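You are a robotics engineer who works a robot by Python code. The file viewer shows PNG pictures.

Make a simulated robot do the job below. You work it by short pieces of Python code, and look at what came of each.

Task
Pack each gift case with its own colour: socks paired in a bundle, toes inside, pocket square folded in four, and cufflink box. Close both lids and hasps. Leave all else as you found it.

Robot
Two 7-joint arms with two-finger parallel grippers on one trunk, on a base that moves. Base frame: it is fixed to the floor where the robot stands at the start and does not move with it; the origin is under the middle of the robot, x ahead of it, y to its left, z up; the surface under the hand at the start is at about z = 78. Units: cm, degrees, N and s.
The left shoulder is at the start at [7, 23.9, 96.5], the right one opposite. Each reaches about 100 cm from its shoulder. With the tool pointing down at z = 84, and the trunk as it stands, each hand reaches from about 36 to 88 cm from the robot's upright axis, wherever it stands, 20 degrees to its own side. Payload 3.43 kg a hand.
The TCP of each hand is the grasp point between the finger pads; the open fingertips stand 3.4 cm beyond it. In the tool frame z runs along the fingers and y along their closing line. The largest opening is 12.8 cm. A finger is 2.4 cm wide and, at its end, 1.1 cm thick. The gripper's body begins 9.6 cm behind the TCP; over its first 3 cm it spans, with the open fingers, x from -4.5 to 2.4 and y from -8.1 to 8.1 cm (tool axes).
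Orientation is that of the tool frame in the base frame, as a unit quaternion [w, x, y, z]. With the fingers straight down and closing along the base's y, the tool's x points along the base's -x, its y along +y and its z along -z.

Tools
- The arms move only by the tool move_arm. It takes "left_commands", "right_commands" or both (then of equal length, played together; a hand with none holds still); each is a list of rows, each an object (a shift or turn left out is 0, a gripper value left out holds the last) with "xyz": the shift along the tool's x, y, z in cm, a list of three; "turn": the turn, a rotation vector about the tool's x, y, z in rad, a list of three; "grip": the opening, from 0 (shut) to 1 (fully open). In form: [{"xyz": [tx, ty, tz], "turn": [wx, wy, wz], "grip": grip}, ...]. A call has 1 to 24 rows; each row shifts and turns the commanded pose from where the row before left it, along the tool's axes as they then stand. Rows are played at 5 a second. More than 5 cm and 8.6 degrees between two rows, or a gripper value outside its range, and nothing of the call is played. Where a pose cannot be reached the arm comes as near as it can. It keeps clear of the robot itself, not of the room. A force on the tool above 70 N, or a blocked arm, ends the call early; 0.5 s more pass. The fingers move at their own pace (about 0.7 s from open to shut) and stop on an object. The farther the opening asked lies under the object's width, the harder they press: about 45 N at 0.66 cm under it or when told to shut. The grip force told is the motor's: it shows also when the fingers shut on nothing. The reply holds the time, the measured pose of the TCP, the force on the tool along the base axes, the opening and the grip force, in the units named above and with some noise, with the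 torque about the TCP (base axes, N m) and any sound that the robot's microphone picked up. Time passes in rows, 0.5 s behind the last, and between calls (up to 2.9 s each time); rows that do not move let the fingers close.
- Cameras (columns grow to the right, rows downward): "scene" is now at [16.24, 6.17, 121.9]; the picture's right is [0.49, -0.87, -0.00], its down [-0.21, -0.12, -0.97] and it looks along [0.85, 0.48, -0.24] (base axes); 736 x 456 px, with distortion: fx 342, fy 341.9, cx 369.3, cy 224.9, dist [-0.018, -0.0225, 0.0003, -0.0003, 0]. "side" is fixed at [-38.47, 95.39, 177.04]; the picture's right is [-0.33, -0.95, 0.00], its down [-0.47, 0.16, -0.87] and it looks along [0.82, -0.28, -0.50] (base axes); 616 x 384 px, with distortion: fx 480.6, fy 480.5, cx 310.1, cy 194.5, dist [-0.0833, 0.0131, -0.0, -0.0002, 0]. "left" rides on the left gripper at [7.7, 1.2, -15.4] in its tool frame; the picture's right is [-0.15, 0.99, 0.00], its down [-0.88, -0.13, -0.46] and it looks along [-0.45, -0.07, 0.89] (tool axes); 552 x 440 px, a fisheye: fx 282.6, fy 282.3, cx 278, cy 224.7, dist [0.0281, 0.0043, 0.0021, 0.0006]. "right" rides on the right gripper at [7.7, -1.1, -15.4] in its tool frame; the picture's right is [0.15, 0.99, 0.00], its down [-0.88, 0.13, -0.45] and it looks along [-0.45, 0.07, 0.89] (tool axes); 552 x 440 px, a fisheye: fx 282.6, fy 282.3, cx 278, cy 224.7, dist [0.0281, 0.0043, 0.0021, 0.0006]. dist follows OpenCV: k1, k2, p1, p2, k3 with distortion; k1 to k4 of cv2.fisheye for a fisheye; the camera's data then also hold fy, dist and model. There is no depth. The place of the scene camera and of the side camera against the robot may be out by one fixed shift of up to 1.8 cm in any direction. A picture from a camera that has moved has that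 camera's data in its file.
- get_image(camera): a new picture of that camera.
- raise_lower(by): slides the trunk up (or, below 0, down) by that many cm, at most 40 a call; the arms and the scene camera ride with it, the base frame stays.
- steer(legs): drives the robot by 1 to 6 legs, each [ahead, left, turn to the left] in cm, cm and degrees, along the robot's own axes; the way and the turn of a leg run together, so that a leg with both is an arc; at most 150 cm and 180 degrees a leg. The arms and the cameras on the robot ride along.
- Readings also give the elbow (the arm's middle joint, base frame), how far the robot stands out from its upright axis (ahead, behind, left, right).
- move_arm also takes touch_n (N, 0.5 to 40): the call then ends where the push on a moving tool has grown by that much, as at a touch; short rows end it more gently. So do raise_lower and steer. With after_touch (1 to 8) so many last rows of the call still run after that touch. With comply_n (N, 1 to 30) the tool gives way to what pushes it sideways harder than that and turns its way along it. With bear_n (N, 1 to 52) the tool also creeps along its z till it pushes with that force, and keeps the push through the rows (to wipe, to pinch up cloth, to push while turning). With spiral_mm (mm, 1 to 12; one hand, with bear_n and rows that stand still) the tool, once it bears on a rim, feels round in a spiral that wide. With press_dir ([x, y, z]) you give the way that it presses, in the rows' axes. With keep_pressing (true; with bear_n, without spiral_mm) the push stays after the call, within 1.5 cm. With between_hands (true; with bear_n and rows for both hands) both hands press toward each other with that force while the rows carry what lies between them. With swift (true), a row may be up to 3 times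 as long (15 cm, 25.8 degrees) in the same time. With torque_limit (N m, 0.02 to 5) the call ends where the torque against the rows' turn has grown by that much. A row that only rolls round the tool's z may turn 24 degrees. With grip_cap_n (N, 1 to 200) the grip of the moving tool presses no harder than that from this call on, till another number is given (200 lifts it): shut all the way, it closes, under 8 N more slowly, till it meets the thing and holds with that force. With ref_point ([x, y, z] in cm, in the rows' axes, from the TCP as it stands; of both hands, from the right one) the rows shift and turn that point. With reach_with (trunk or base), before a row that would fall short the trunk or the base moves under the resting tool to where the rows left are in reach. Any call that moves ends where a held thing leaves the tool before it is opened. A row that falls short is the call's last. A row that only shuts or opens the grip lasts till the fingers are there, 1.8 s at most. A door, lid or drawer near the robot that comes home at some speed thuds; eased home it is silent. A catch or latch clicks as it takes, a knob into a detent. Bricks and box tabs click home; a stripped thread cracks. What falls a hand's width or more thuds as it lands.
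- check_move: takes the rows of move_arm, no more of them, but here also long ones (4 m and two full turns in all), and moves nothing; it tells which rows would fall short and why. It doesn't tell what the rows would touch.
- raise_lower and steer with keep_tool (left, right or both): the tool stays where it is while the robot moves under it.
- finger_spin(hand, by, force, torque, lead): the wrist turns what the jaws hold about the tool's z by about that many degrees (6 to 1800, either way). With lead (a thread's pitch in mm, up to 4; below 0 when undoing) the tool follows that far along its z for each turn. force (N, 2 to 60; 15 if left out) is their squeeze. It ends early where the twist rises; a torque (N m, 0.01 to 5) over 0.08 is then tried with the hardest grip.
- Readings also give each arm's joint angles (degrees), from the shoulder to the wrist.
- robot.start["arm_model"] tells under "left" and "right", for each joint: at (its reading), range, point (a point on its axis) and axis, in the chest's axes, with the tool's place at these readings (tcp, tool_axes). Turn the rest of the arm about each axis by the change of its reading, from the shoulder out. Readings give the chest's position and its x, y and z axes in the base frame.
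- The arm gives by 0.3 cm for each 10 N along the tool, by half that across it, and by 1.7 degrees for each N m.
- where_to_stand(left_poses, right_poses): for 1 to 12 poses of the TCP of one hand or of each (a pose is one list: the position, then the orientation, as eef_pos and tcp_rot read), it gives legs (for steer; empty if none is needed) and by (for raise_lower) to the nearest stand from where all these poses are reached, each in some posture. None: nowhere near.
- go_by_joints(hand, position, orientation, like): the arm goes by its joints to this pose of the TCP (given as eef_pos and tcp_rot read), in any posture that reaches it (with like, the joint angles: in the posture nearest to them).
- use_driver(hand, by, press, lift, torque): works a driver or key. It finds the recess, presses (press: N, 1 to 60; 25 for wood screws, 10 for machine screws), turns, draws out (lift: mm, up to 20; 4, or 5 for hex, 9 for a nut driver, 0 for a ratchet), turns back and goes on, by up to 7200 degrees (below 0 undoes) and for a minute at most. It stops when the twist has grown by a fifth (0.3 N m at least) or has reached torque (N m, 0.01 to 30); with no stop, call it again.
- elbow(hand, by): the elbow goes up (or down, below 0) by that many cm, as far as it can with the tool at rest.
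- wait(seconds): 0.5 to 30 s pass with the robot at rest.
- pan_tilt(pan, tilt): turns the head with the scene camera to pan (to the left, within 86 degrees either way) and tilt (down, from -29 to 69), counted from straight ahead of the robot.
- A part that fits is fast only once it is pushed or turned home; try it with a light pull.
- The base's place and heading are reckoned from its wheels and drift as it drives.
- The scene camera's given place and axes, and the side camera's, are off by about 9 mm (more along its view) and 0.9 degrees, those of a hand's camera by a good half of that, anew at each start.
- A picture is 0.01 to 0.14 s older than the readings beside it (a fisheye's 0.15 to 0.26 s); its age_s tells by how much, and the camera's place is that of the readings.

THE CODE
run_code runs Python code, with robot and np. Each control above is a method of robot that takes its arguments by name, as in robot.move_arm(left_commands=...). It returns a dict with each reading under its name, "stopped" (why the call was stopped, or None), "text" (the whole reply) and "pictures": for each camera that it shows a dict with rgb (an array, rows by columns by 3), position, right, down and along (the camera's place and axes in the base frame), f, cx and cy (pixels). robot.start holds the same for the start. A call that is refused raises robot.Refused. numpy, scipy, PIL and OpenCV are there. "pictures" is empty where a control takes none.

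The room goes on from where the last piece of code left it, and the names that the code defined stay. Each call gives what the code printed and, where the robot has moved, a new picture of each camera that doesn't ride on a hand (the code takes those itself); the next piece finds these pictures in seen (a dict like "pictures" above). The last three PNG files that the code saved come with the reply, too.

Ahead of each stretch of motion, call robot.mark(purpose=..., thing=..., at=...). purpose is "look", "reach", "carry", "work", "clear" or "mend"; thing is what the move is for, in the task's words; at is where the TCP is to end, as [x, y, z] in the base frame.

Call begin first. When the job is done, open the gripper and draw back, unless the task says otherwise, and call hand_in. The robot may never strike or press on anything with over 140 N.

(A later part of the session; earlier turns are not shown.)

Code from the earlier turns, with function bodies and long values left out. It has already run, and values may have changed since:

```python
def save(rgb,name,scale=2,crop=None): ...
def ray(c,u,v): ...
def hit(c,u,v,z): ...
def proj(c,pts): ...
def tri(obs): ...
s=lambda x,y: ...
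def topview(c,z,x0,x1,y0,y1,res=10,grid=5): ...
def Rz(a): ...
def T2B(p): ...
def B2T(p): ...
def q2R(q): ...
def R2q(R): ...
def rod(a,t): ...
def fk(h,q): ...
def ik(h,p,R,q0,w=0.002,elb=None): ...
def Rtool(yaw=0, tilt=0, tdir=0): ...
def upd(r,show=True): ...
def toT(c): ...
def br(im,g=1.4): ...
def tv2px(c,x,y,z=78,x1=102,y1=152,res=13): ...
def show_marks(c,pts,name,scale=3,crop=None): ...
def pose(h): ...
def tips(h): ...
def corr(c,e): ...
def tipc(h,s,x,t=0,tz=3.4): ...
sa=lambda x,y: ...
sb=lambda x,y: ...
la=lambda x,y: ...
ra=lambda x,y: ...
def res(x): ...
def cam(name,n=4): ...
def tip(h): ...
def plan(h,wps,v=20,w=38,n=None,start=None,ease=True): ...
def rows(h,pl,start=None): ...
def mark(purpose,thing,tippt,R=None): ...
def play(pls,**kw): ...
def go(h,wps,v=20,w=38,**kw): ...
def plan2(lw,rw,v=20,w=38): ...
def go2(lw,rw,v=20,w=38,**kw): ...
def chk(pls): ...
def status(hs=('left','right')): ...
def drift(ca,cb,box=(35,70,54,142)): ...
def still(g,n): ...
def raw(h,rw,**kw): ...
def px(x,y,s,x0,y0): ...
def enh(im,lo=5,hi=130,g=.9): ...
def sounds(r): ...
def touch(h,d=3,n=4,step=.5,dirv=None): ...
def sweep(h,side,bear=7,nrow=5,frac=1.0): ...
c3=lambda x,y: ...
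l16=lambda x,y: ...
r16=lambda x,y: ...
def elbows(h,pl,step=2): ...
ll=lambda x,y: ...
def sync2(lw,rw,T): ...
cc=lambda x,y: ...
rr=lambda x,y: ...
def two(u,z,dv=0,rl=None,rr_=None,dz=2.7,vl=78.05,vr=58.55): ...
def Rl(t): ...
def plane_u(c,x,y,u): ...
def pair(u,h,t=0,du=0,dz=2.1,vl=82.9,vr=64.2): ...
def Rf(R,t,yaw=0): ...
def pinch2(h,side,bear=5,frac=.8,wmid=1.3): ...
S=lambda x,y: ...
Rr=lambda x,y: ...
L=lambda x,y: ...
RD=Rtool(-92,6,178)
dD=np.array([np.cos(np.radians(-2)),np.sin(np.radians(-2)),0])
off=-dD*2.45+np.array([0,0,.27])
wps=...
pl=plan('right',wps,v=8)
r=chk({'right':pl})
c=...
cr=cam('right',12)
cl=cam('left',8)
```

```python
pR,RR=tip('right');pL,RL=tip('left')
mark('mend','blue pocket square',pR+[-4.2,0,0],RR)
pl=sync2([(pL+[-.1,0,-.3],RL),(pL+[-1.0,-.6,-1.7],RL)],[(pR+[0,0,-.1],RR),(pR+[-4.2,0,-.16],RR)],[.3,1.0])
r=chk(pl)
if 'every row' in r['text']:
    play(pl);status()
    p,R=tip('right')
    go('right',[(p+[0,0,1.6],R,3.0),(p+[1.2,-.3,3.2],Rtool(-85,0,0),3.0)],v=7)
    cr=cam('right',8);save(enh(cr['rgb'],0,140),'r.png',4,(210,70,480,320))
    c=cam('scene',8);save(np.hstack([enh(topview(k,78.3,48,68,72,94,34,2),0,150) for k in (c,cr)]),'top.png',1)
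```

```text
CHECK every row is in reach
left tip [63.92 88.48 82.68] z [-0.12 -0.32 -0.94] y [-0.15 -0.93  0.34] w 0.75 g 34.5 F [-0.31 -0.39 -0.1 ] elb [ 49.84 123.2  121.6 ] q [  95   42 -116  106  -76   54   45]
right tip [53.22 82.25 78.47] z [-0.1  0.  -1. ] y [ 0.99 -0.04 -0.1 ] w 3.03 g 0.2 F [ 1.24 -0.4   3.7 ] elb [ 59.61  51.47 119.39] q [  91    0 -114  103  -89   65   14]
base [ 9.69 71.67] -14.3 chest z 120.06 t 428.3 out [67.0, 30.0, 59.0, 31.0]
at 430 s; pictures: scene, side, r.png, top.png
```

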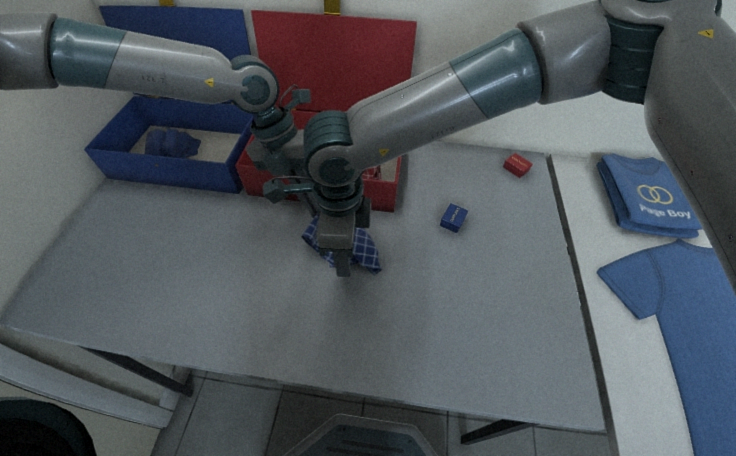

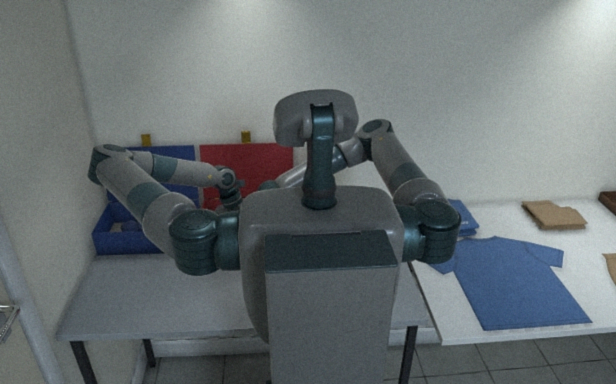

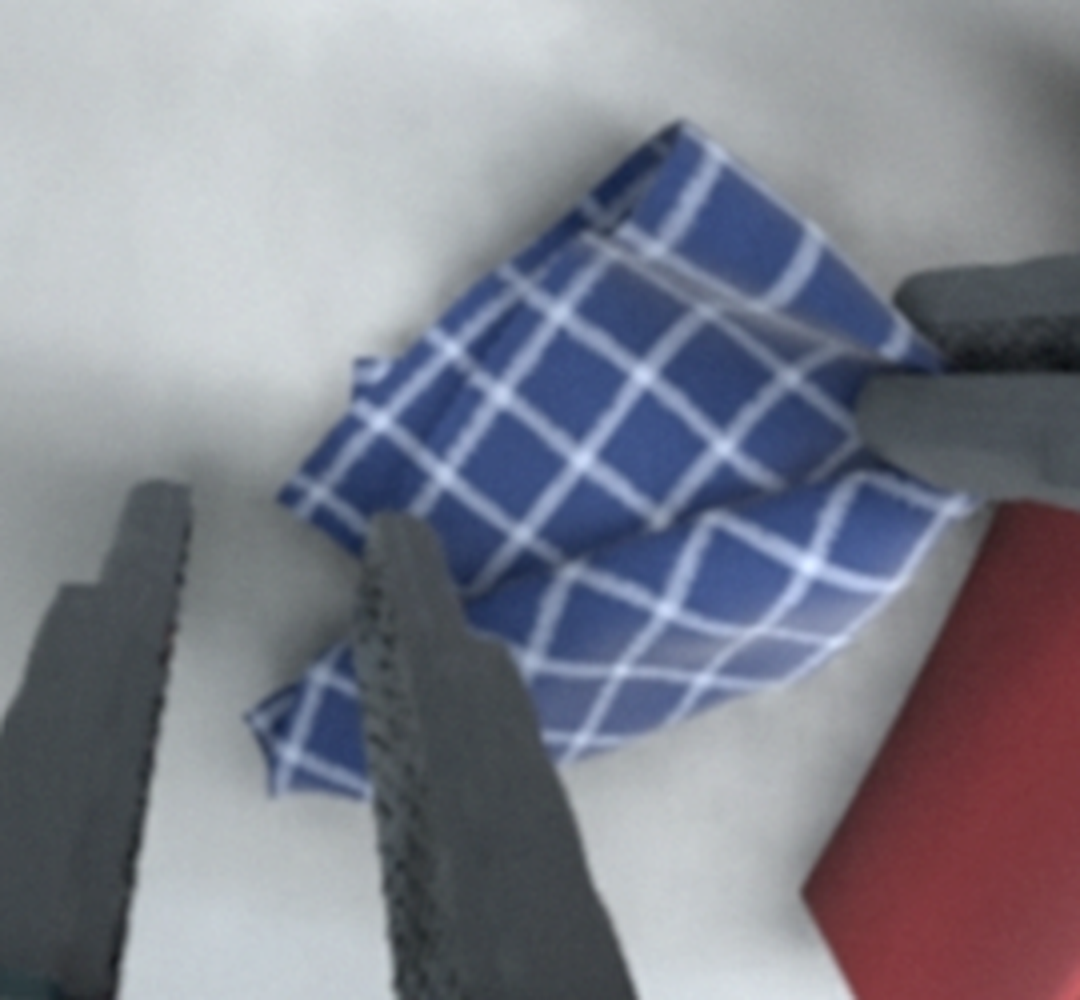

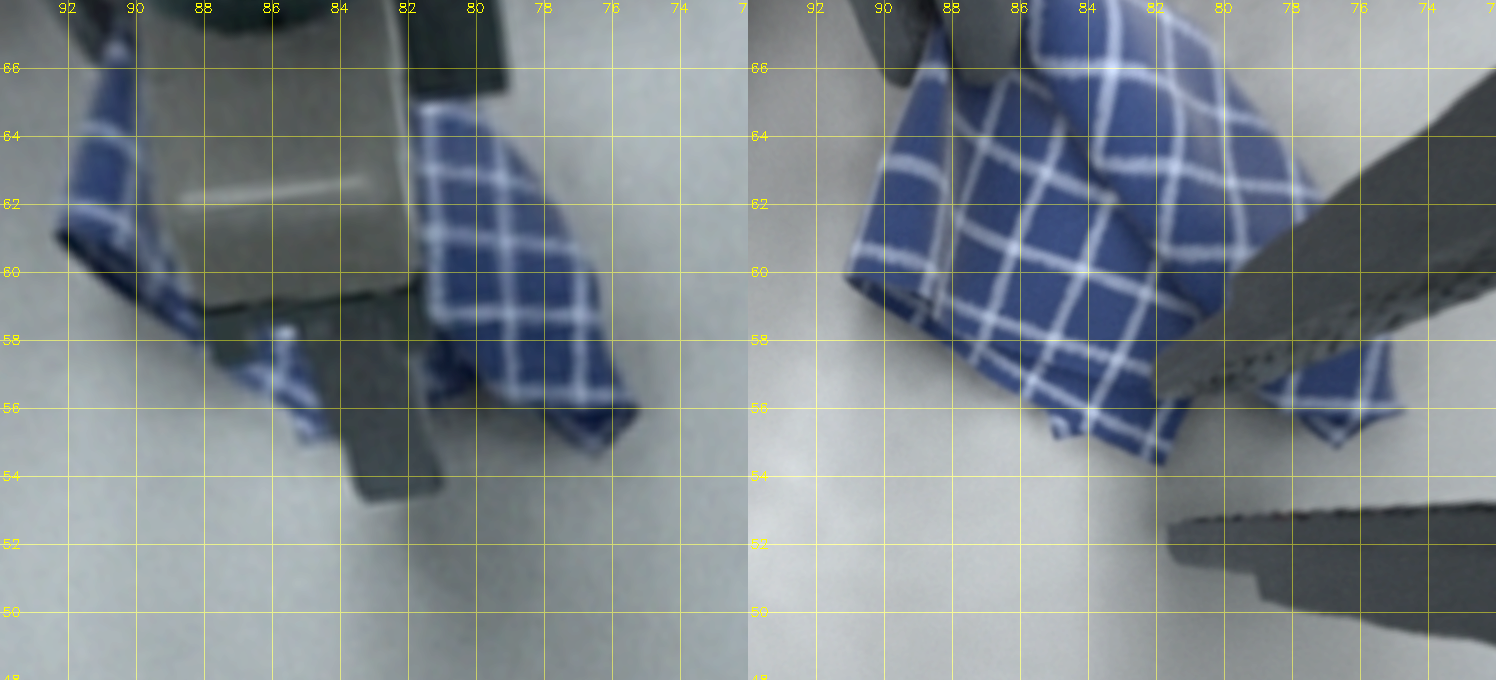

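```python
pL,RL=tip('left')
mark('mend','blue pocket square',(65,91,93.5),RL)
pl=plan('left',[((64.2,89,87),RL),((65,91,93.5),RL)],v=10);r=chk({'left':pl})
if 'every row' in r['text']:
    play({'left':pl});status()
    cr=cam('right',8);save(enh(cr['rgb'],0,140),'r.png',2)
    c=cam('scene',8);save(np.hstack([enh(topview(k,78.3,48,70,72,96,32,2),0,150) for k in (c,cr)]),'top.png',1)
    cl=cam('left',4);save(cl['rgb'],'l.png',2)
```

```text
CHECK every row is in reach
left tip [65.03 91.02 93.58] z [-0.12 -0.32 -0.94] y [-0.15 -0.93  0.34] w 0.75 g 34.2 F [-0.58 -0.56 -0.7 ] elb [ 47.2  125.41 126.7 ] q [ 104   47 -112  107  -66   65   42]
right tip [54.33 81.98 81.53] z [-0. -0. -1.] y [ 1.    0.09 -0.  ] w 3.03 g 0.1 F [ 0.22 -0.05 -0.4 ] elb [ 59.52  51.44 122.5 ] q [  95    0 -113  107  -92   66   11]
base [ 9.69 71.67] -14.3 chest z 120.08 t 431.4 out [68.0, 30.0, 61.0, 31.0]
at 432 s; pictures: scene, side, r.png, top.png, l.png
```

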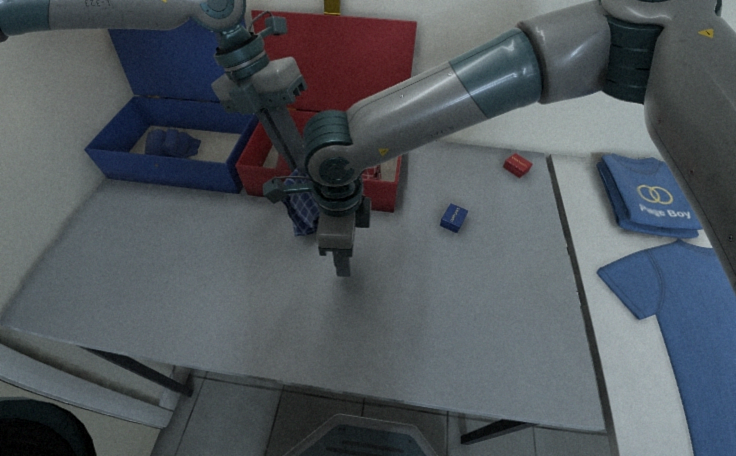

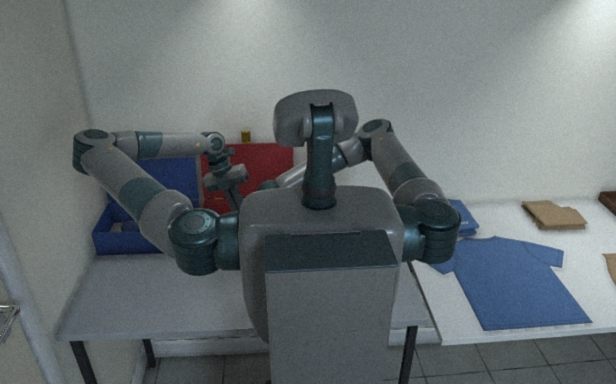

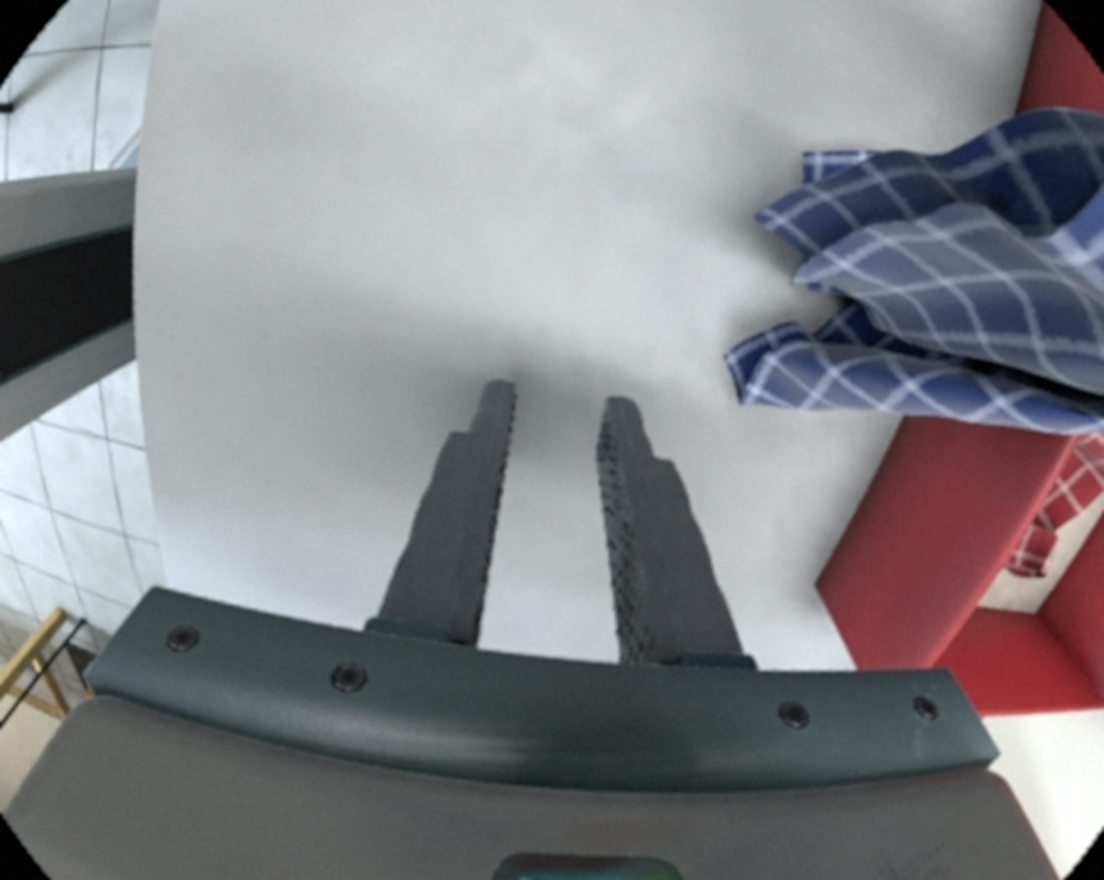

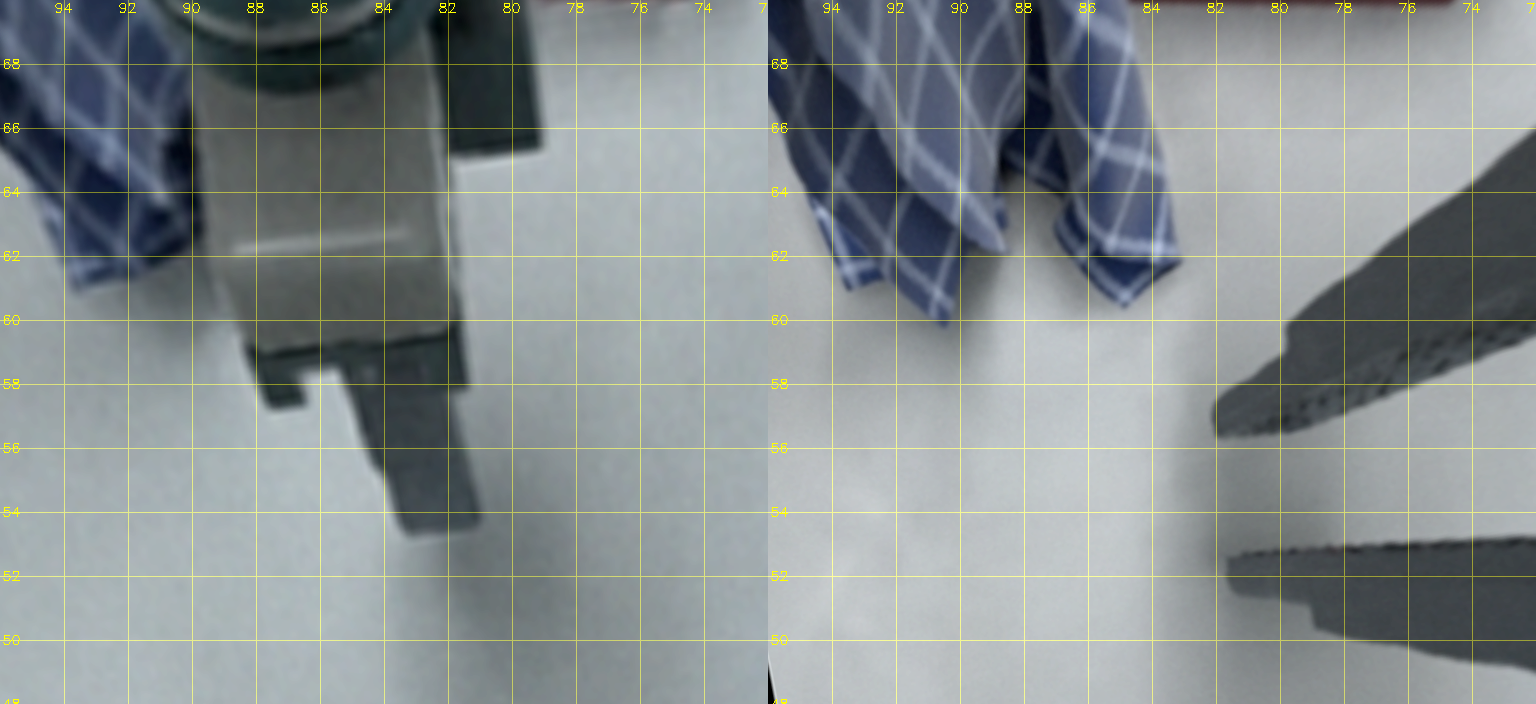

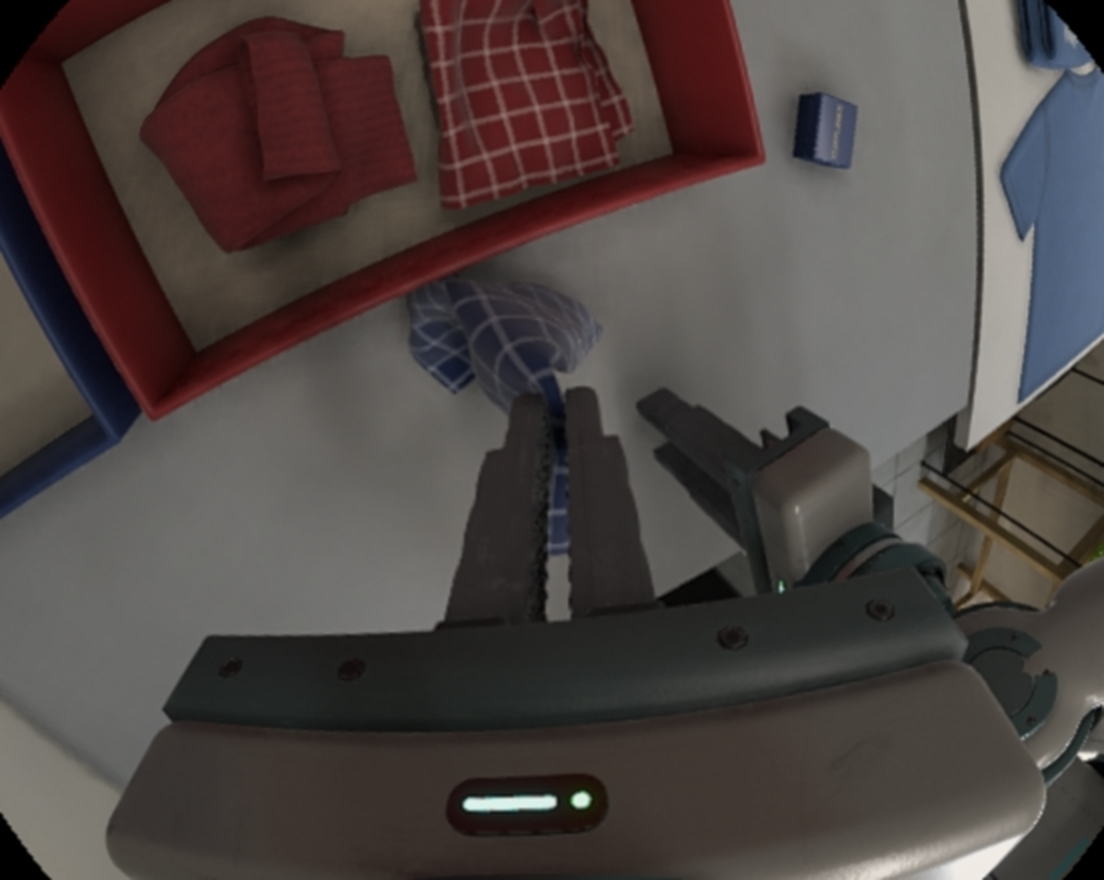

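```python
cr0=cr
Rg=Rtool(10,52,10)
wps=[((52,81,83),Rtool(-55,15,10),2.6),((52,86,83.5),Rg,2.2)]
pl=plan('right',wps);r=chk({'right':pl});print(elbows('right',pl,3))
if 'every row' in r['text']:
    mark('mend','blue pocket square',(60,89,83),Rg)
    play({'right':pl});status()
    cr=cam('right',8);save(enh(cr['rgb'],0,140),'r.png',2)
    c=cam('scene',10);save(enh(c['rgb'],0,120),'s.png',8,(250,140,380,270))
```

```text
CHECK every row is in reach
[[  60.   52.  123.    0.   95.   -0. -114.  108.  -94.   66.   10.]
 [  59.   53.  125.    0.   99.   -3. -117.  119. -107.   67.    8.]
 [  58.   58.  127.    0.  102.   -9. -121.  123. -115.   72.    3.]
 [  55.   65.  129.    0.  105.  -19. -126.  125. -122.   78.   -2.]
 [  55.   68.  124.    0.   98.  -23. -127.  126. -131.   93.  -15.]
 [  55.   68.  119.    0.   91.  -23. -128.  125. -142.  103.  -30.]
 [  55.   68.  119.    0.   91.  -23. -128.  125. -142.  103.  -30.]]
left tip [65.01 91.02 93.58] z [-0.12 -0.32 -0.94] y [-0.15 -0.93  0.34] w 0.75 g 34.1 F [-0.63 -0.37 -0.5 ] elb [ 47.2  125.41 126.61] q [ 104   46 -111  107  -67   65   42]
right tip [51.97 86.02 83.49] z [ 0.77  0.14 -0.62] y [-0.18  0.98 -0.  ] w 2.11 g 0.0 F [-0.09  2.35 -5.  ] elb [ 55.14  67.56 118.6 ] q [  91  -23 -128  126 -142  104  -30]
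base [ 9.69 71.67] -14.3 chest z 119.98 t 435.6 out [68.0, 30.0, 61.0, 32.0]
at 436 s; pictures: scene, side, r.png, s.png
```

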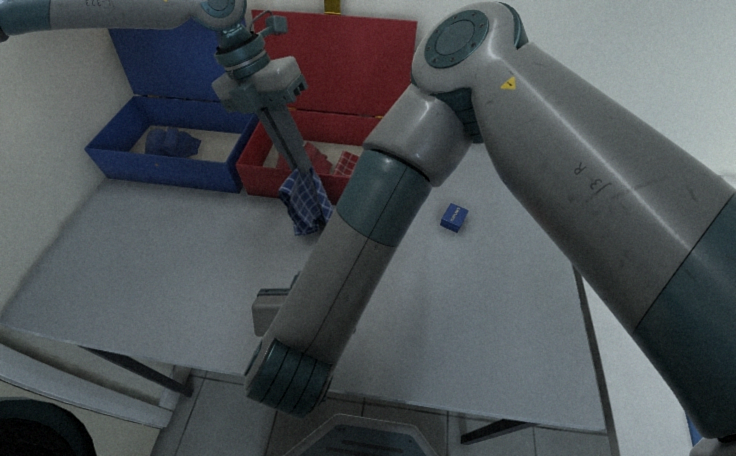

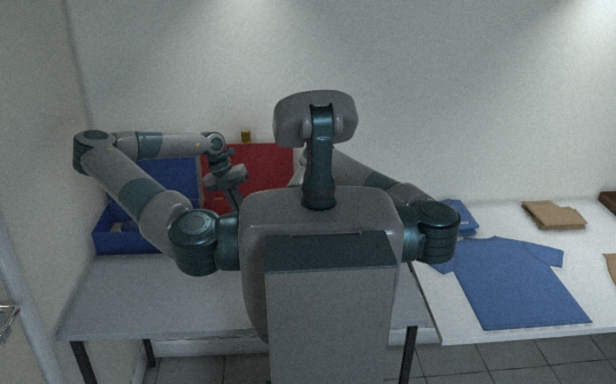

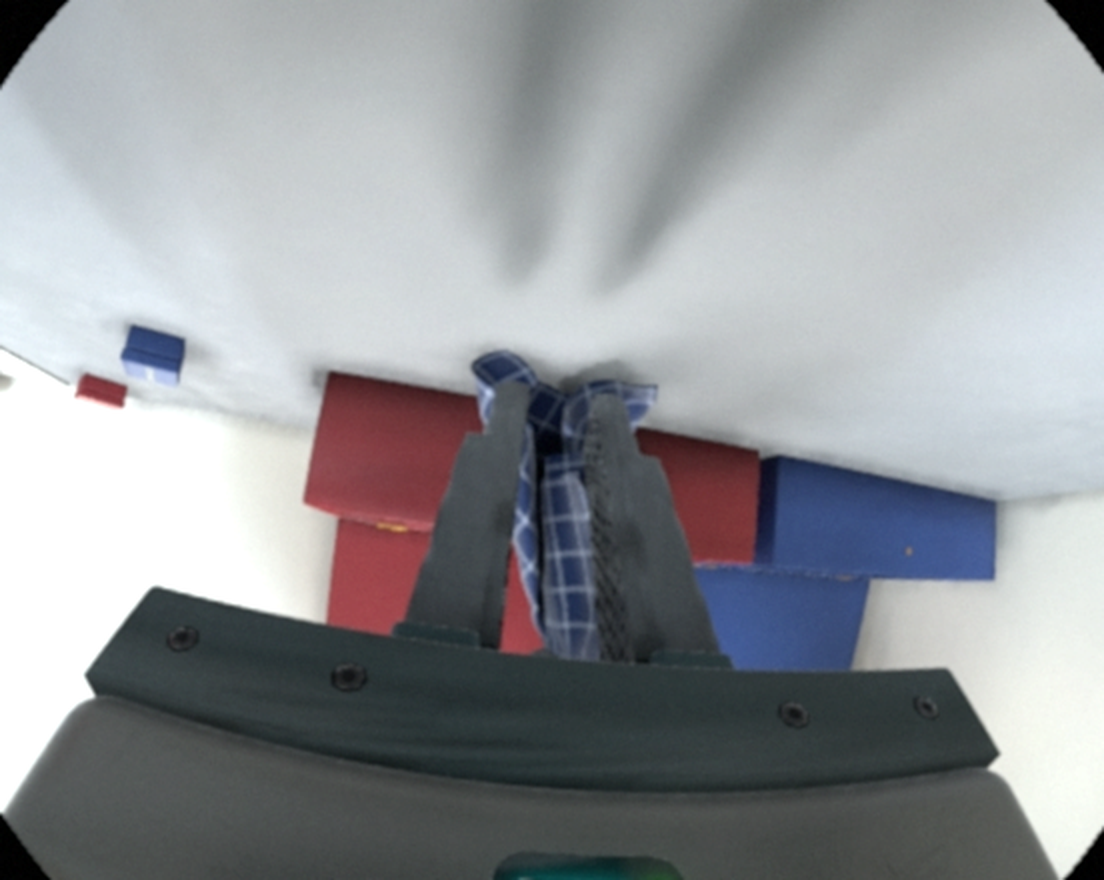

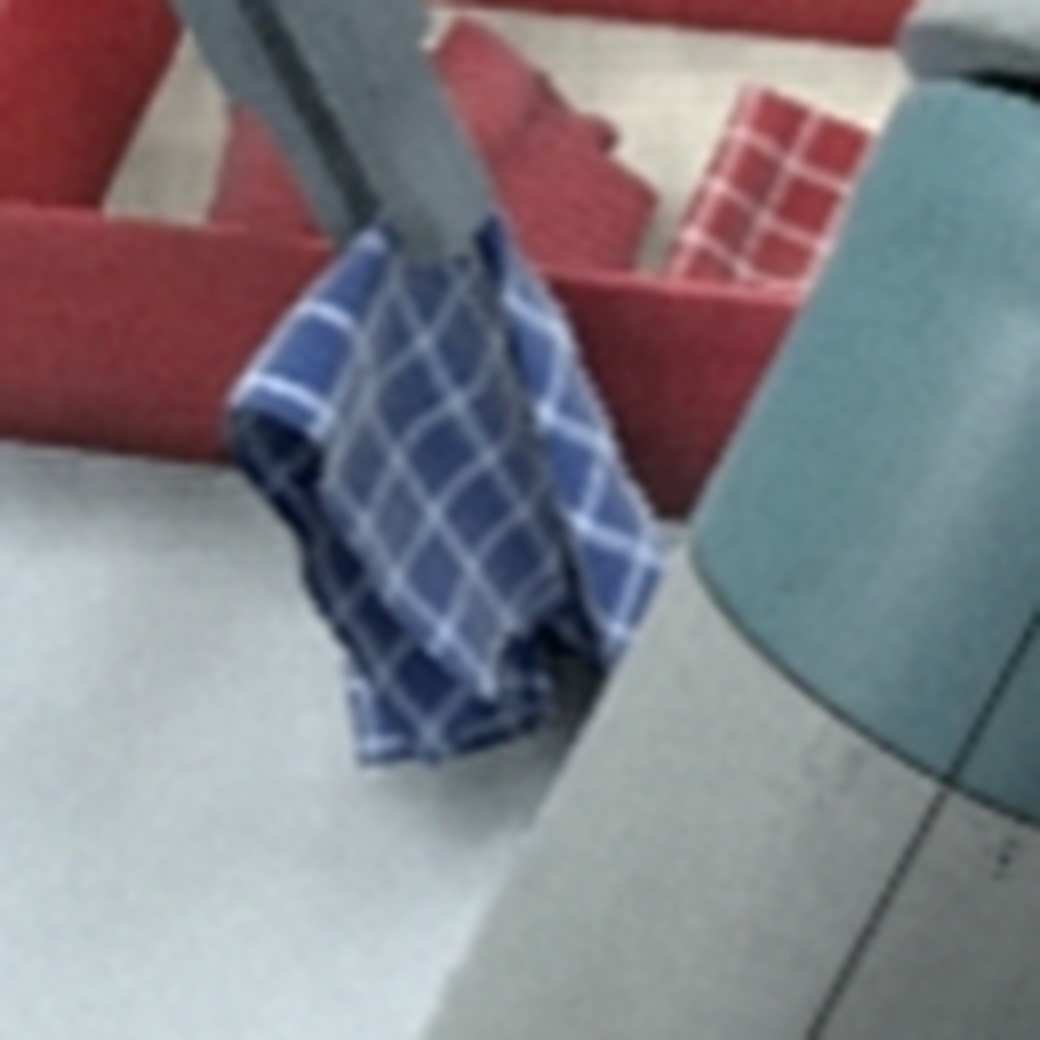

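```python
save(enh(cr0['rgb'],0,140),'r0.png',6,(350,40,552,225))
save(enh(cr['rgb'],0,140),'r.png',7,(220,165,340,335))
S=lambda x,y:(c,*px(x,y,8,250,140));R0=lambda x,y:(cr0,*px(x,y,2,0,0))
print('H1',tri([S(492,700),R0(795,282)]),'H2',tri([S(435,766),R0(757,217)]),'F2',tri([S(362,763),R0(805,153)]))
```

```text
H1 (array([59.22, 88.97, 84.72]), [0.1424627375285907, 0.14246273752858754]) H2 (array([58.27, 90.36, 82.95]), [0.06551422609190069, 0.06551422609187106]) F2 (array([60.82, 93.51, 78.71]), [0.07113358638905234, 0.0711335863890528])
at 436 s; pictures: r0.png, r.png
```

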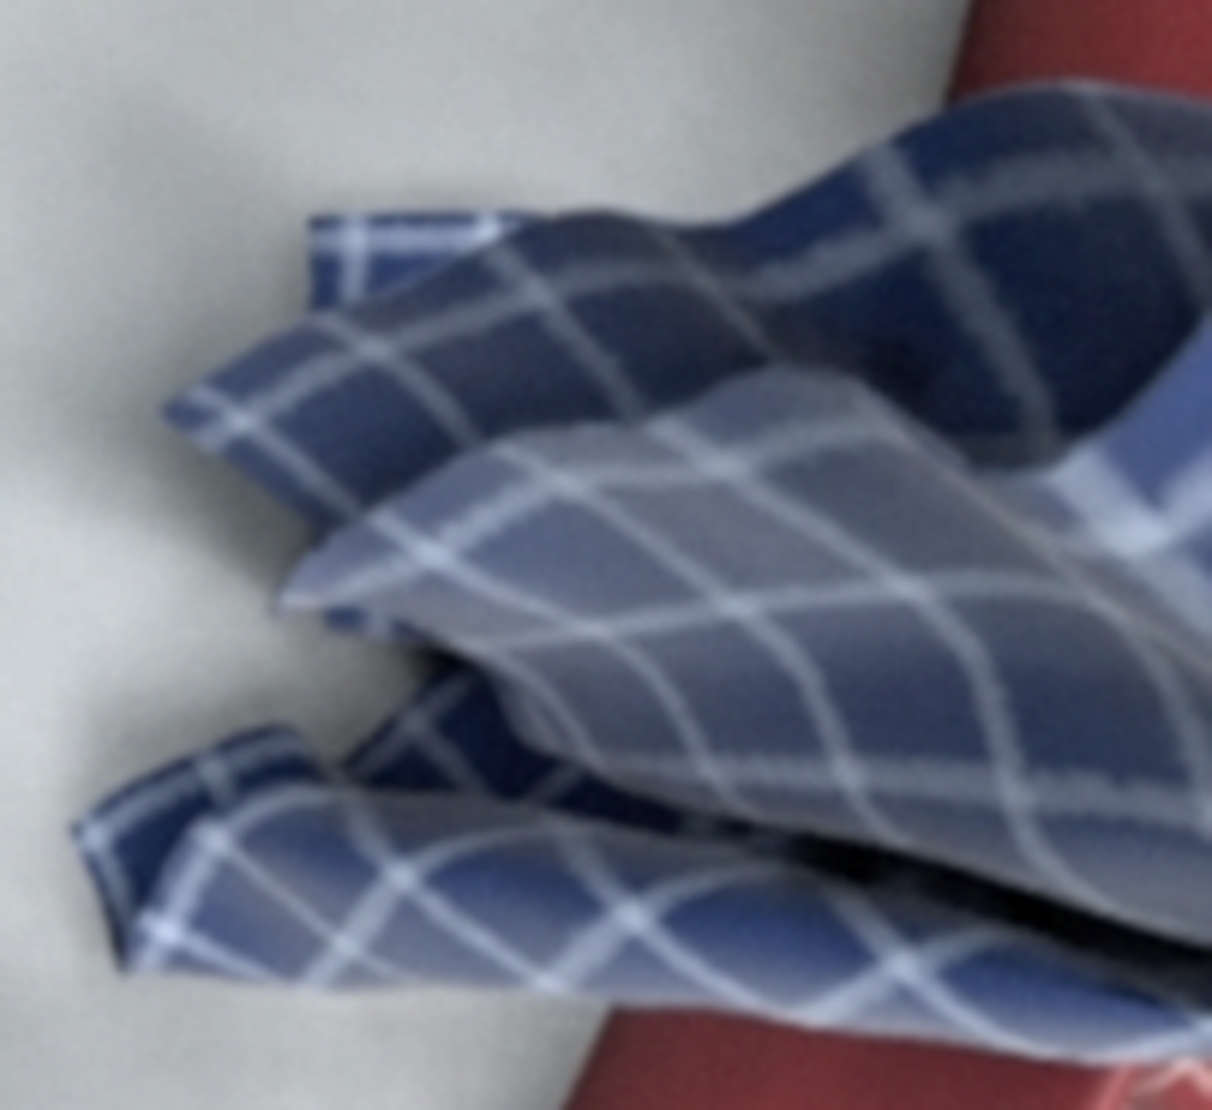

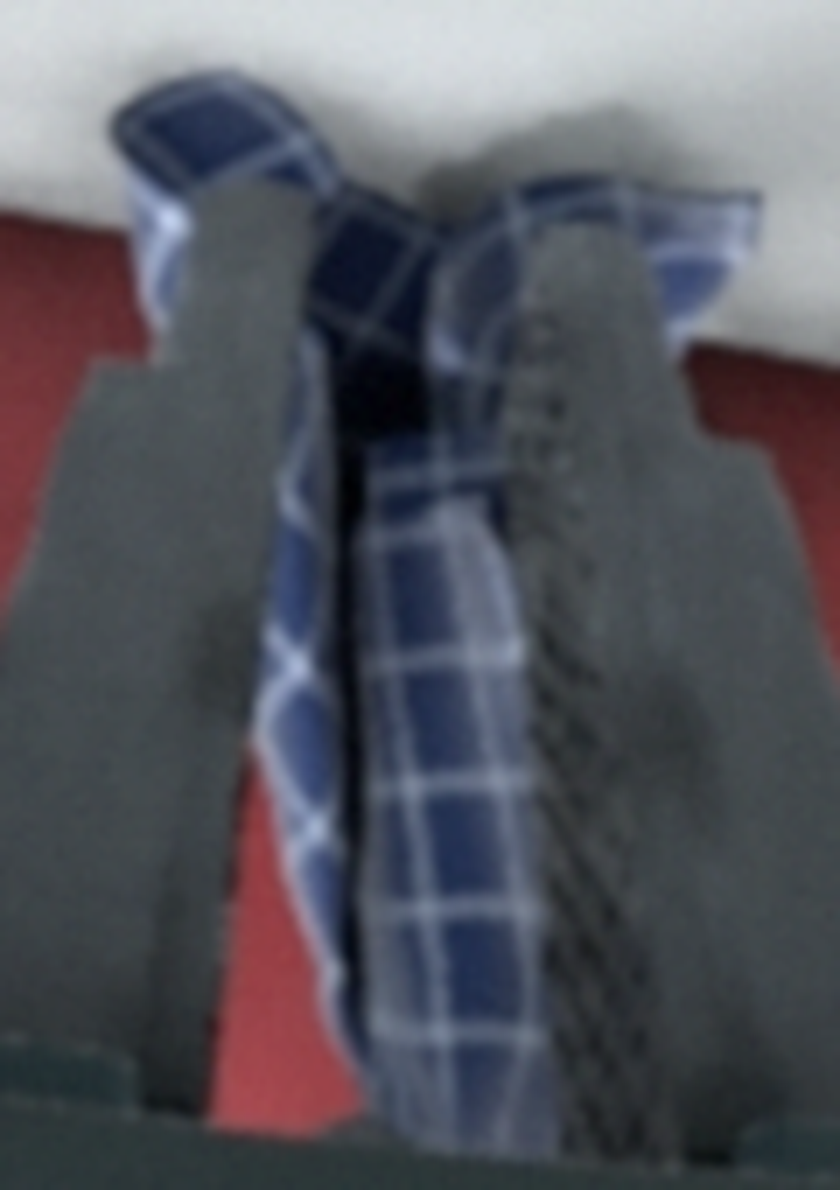

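```python
R0=lambda x,y:(cr0,*px(x,y,6,350,40));R1_=lambda x,y:(cr,*px(x,y,7,220,165))
for nm,a,b in [('H1 hem1',(440,637),(432,552)),('H1 hem2',(395,578),(562,487)),('H1 hem3',(365,518),(720,467)),('H1 in1',(475,575),(600,630)),('H1 in2',(433,520),(738,608)),('H1 in3',(398,460),(910,587)),('H1 in0',(517,635),(500,650)),
               ('H2 0',(432,750),(243,420)),('H2 hem1',(397,690),(375,350)),('H2 hem2',(362,635),(540,295)),('H2 side1',(487,722),(352,510)),('H2 side2',(545,700),(340,620))]:
    p,e=tri([S(*a),R0(*b)]);print(nm,p,round(e[0],2),np.round((proj(cr,p[None])[0]-[220,165])*7))
```

```text
H1 hem1 [59.24 89.89 86.94] 0.16 [512. 713.]
H1 hem2 [58.86 90.54 89.28] 0.06 [546. 889.]
H1 hem3 [58.47 90.77 91.59] 0.05 [ 552. 1063.]
H1 in1 [61.45 89.78 86.39] 0.09 [462. 679.]
H1 in2 [60.87 90.29 88.91] 0.05 [487. 854.]
H1 in3 [60.87 90.81 90.71] 0.04 [507. 980.]
H1 in0 [62.23 89.26 83.39] 0.23 [438. 482.]
H2 0 [59.1  90.62 82.49] 0.18 [598. 405.]
H2 hem1 [59.89 91.62 83.53] 0.07 [636. 495.]
H2 hem2 [61.42 92.86 83.5 ] 0.12 [674. 518.]
H2 side1 [61.55 90.17 80.41] 0.19 [528. 296.]
H2 side2 [61.68 88.79 81.19] 0.02 [434. 331.]
at 436 s; pictures: none, as the robot has not moved
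```

```python
def T3(nm,*v):
    p,e=tri(list(v));print(nm,p,np.round(e,2))
T3('H1 tip',S(492,700),R0(280,600),R1_(460,500))
T3('H1 hem1 a',S(440,637),R0(432,552),R1_(515,655))
T3('H1 hem1 b',S(440,637),R0(432,552),R1_(520,780))
T3('H1 hem1 c',S(440,637),R0(562,487),R1_(520,780))
T3('H1 hem0 c',S(485,685),R0(432,552),R1_(515,655))
T3('H1 hem2',S(395,578),R0(562,487),R1_(520,780))
T3('H1 in1',S(475,575),R0(600,630),R1_(390,665))
T3('H1 in2',S(433,520),R0(738,608),R1_(415,785))
T3('F2',S(362,763),R0(310,220),R1_(760,195))
for p in [(58.27,90.36,82.95),(59.22,88.97,84.72)]: print(np.round((proj(cr,np.array([p]))[0]-[220,165])*7),np.round((proj(c,np.array([p]))[0]-[250,140])*8))
print(cr['position'],cr0['position'],c['position'])
```

```text
H1 tip [59.54 88.99 84.08] [0.23 0.08 0.15]
H1 hem1 a [59.76 90.01 86.1 ] [0.23 0.19 0.06]
H1 hem1 b [58.72 89.8  87.78] [0.23 0.21 0.1 ]
H1 hem1 c [59.32 90.2  87.66] [0.72 0.67 0.17]
H1 hem0 c [59.35 89.57 85.92] [0.79 0.6  0.31]
H1 hem2 [59.88 90.67 87.83] [0.38 0.06 0.37]
H1 in1 [61.63 89.43 86.26] [0.44 0.33 0.75]
H1 in2 [61.67 90.08 88.02] [0.53 0.27 0.8 ]
F2 [61.05 93.64 78.15] [0.13 0.12 0.04]
[598. 424.] [434. 761.]
[467. 544.] [492. 692.]
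[33.39 81.54 88.57] [52.58 89.58 99.61] [ 23.87  73.91 135.92]
at 436 s; pictures: none, as the robot has not moved
```

```python
def Rzy(z,y):
    z=np.array(z,float);z/=np.linalg.norm(z);y=np.array(y,float);y-=z*(y@z);y/=np.linalg.norm(y);return np.stack([np.cross(y,z),y,z],1)
nrm=np.array([.27,.855,-.43])
for az,pt in [(-12,32),(-6,32),(0,34),(5,38)]:
    z=np.array([np.cos(np.radians(pt))*np.cos(np.radians(az)),np.cos(np.radians(pt))*np.sin(np.radians(az)),-np.sin(np.radians(pt))])
    Rg=Rzy(z,nrm);pG=np.array([61.5,89.05,84.8])+Rg[:,1]*.15
    pl=plan('right',[(pG-z*4,Rg,2.5),(pG,Rg,2.5)],v=10);r=chk({'right':pl});print(az,pt,z@nrm,elbows('right',pl,9)[-1])
    if 'every row' in r['text']: break
if 'every row' in r['text']:
    go('right',[(pG-z*4,Rg,2.5)],v=10);status(['right'])
    cr=cam('right',8);save(enh(cr['rgb'],0,140),'r.png',6,(210,140,360,320))
    c=cam('scene',10);save(enh(c['rgb'],0,120),'s.png',8,(250,150,380,280))
```

```text
CHECK right hand would fall short: row 5 (row 5: joint 2, 6 at its end (1 is at the shoulder); short by 0.6 cm and 3.0 degrees; another posture of the arm reaches the last pose; with reach_with the robot looks for a place from which the rows are in reach)
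-12 32 0.30108181837259573 [  55.   68.  114.    0.   83.  -23. -120.   99. -138.  110.  -59.]
CHECK every row is in reach
-6 32 0.3797923161581848 [  55.   68.  117.    0.   88.  -23. -123.  104. -138.  105.  -55.]
right tip [58.14 89.5  86.89] z [ 0.84 -0.09 -0.53] y [-0.06  0.97 -0.25] w 2.41 g 0.1 F [-0.46  2.57 -5.2 ] elb [ 54.55  68.23 116.  ] q [  86  -24 -119  108 -138  113  -54]
base [ 9.69 71.67] -14.3 chest z 120.07 t 437.2 out [68.0, 30.0, 61.0, 32.0]
at 437 s; pictures: scene, side, r.png, s.png
```

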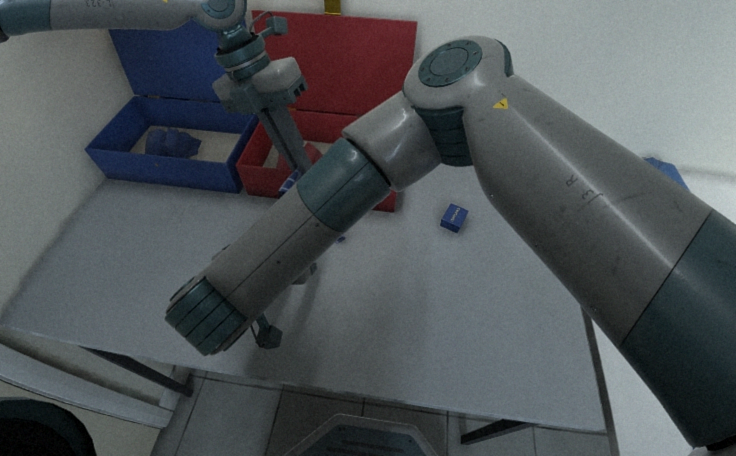

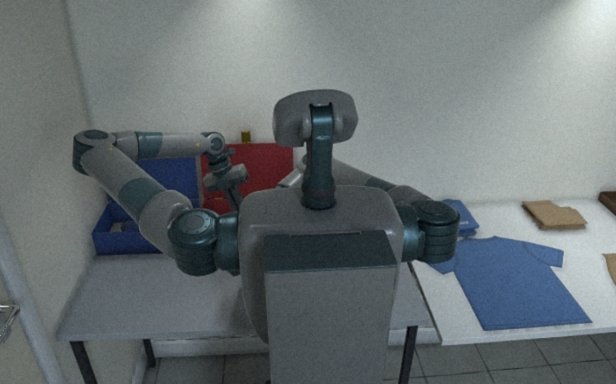

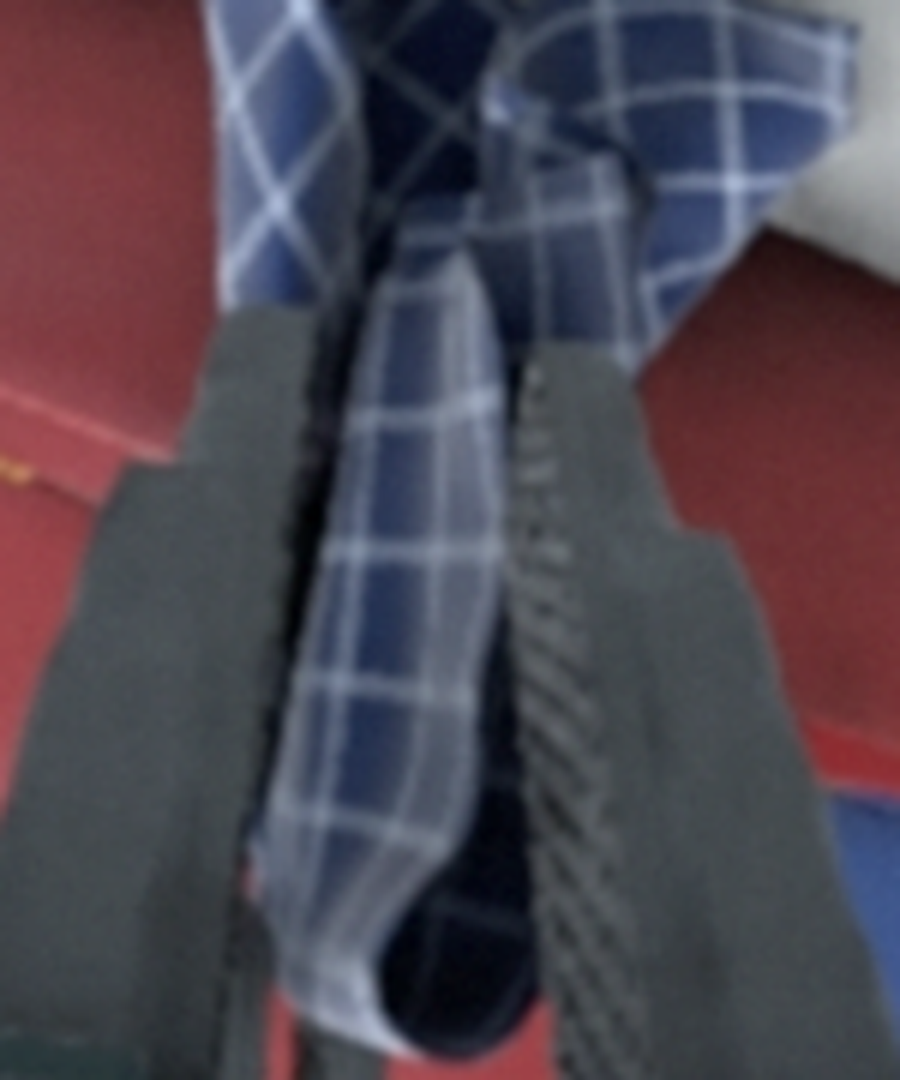

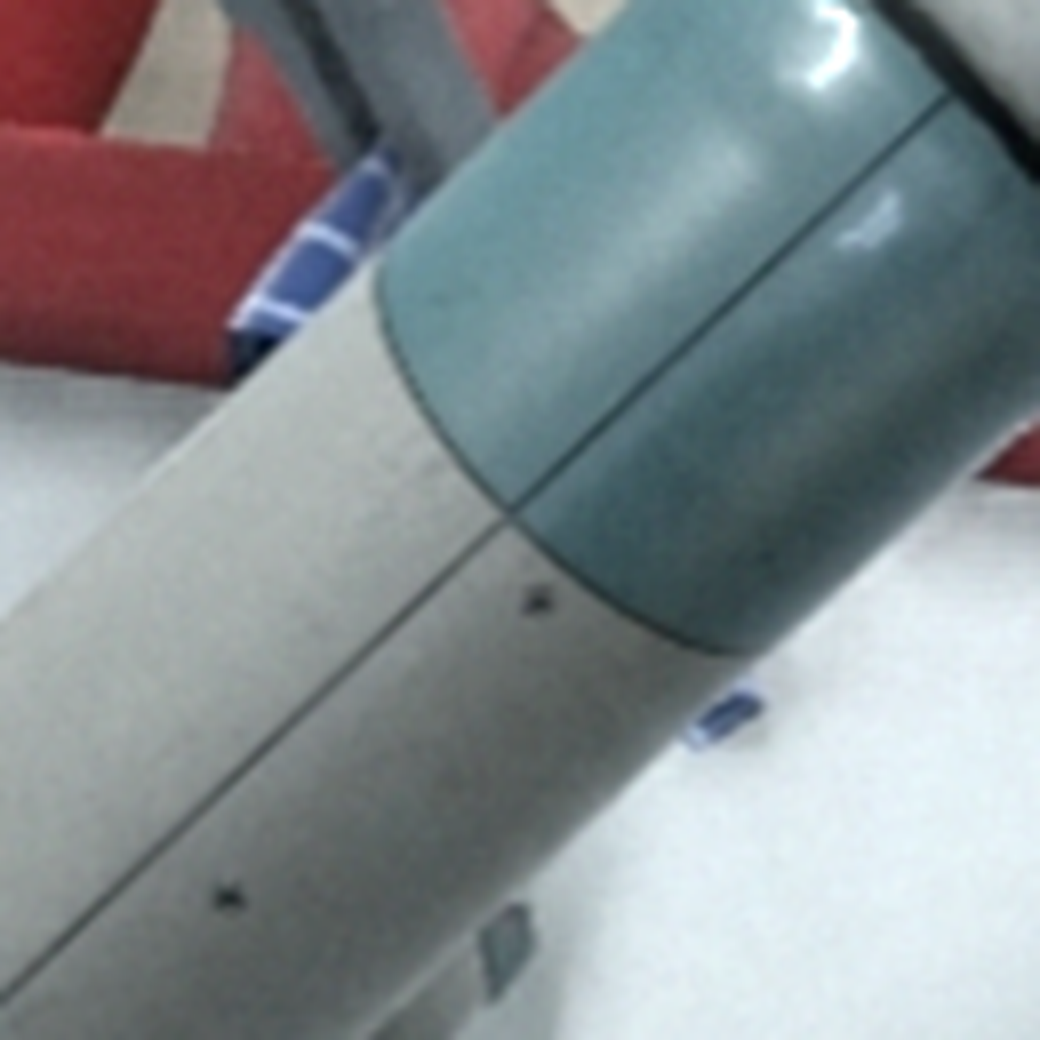

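```python
p,R=tip('right')
go('right',[(p+R[:,1]*.4+R[:,2]*.8,R,2.5),(p+R[:,1]*.35+R[:,2]*2.6,R,2.5),(p+R[:,2]*4.0,R,2.5)],v=5);status(['right'])
cr=cam('right',8);save(enh(cr['rgb'],0,140),'r.png',6,(210,140,360,320))
cl=cam('left',4);save(enh(cl['rgb'],0,160),'l.png',2)
```

```text
right tip [61.52 89.18 84.82] z [ 0.84 -0.09 -0.53] y [-0.06  0.97 -0.25] w 2.41 g 0.0 F [-1.04  2.83 -5.2 ] elb [ 55.17  67.05 115.8 ] q [  86  -22 -122  105 -140  107  -56]
base [ 9.69 71.67] -14.3 chest z 120.07 t 438.9 out [68.0, 30.0, 61.0, 32.0]
at 439 s; pictures: scene, side, r.png, l.png
```

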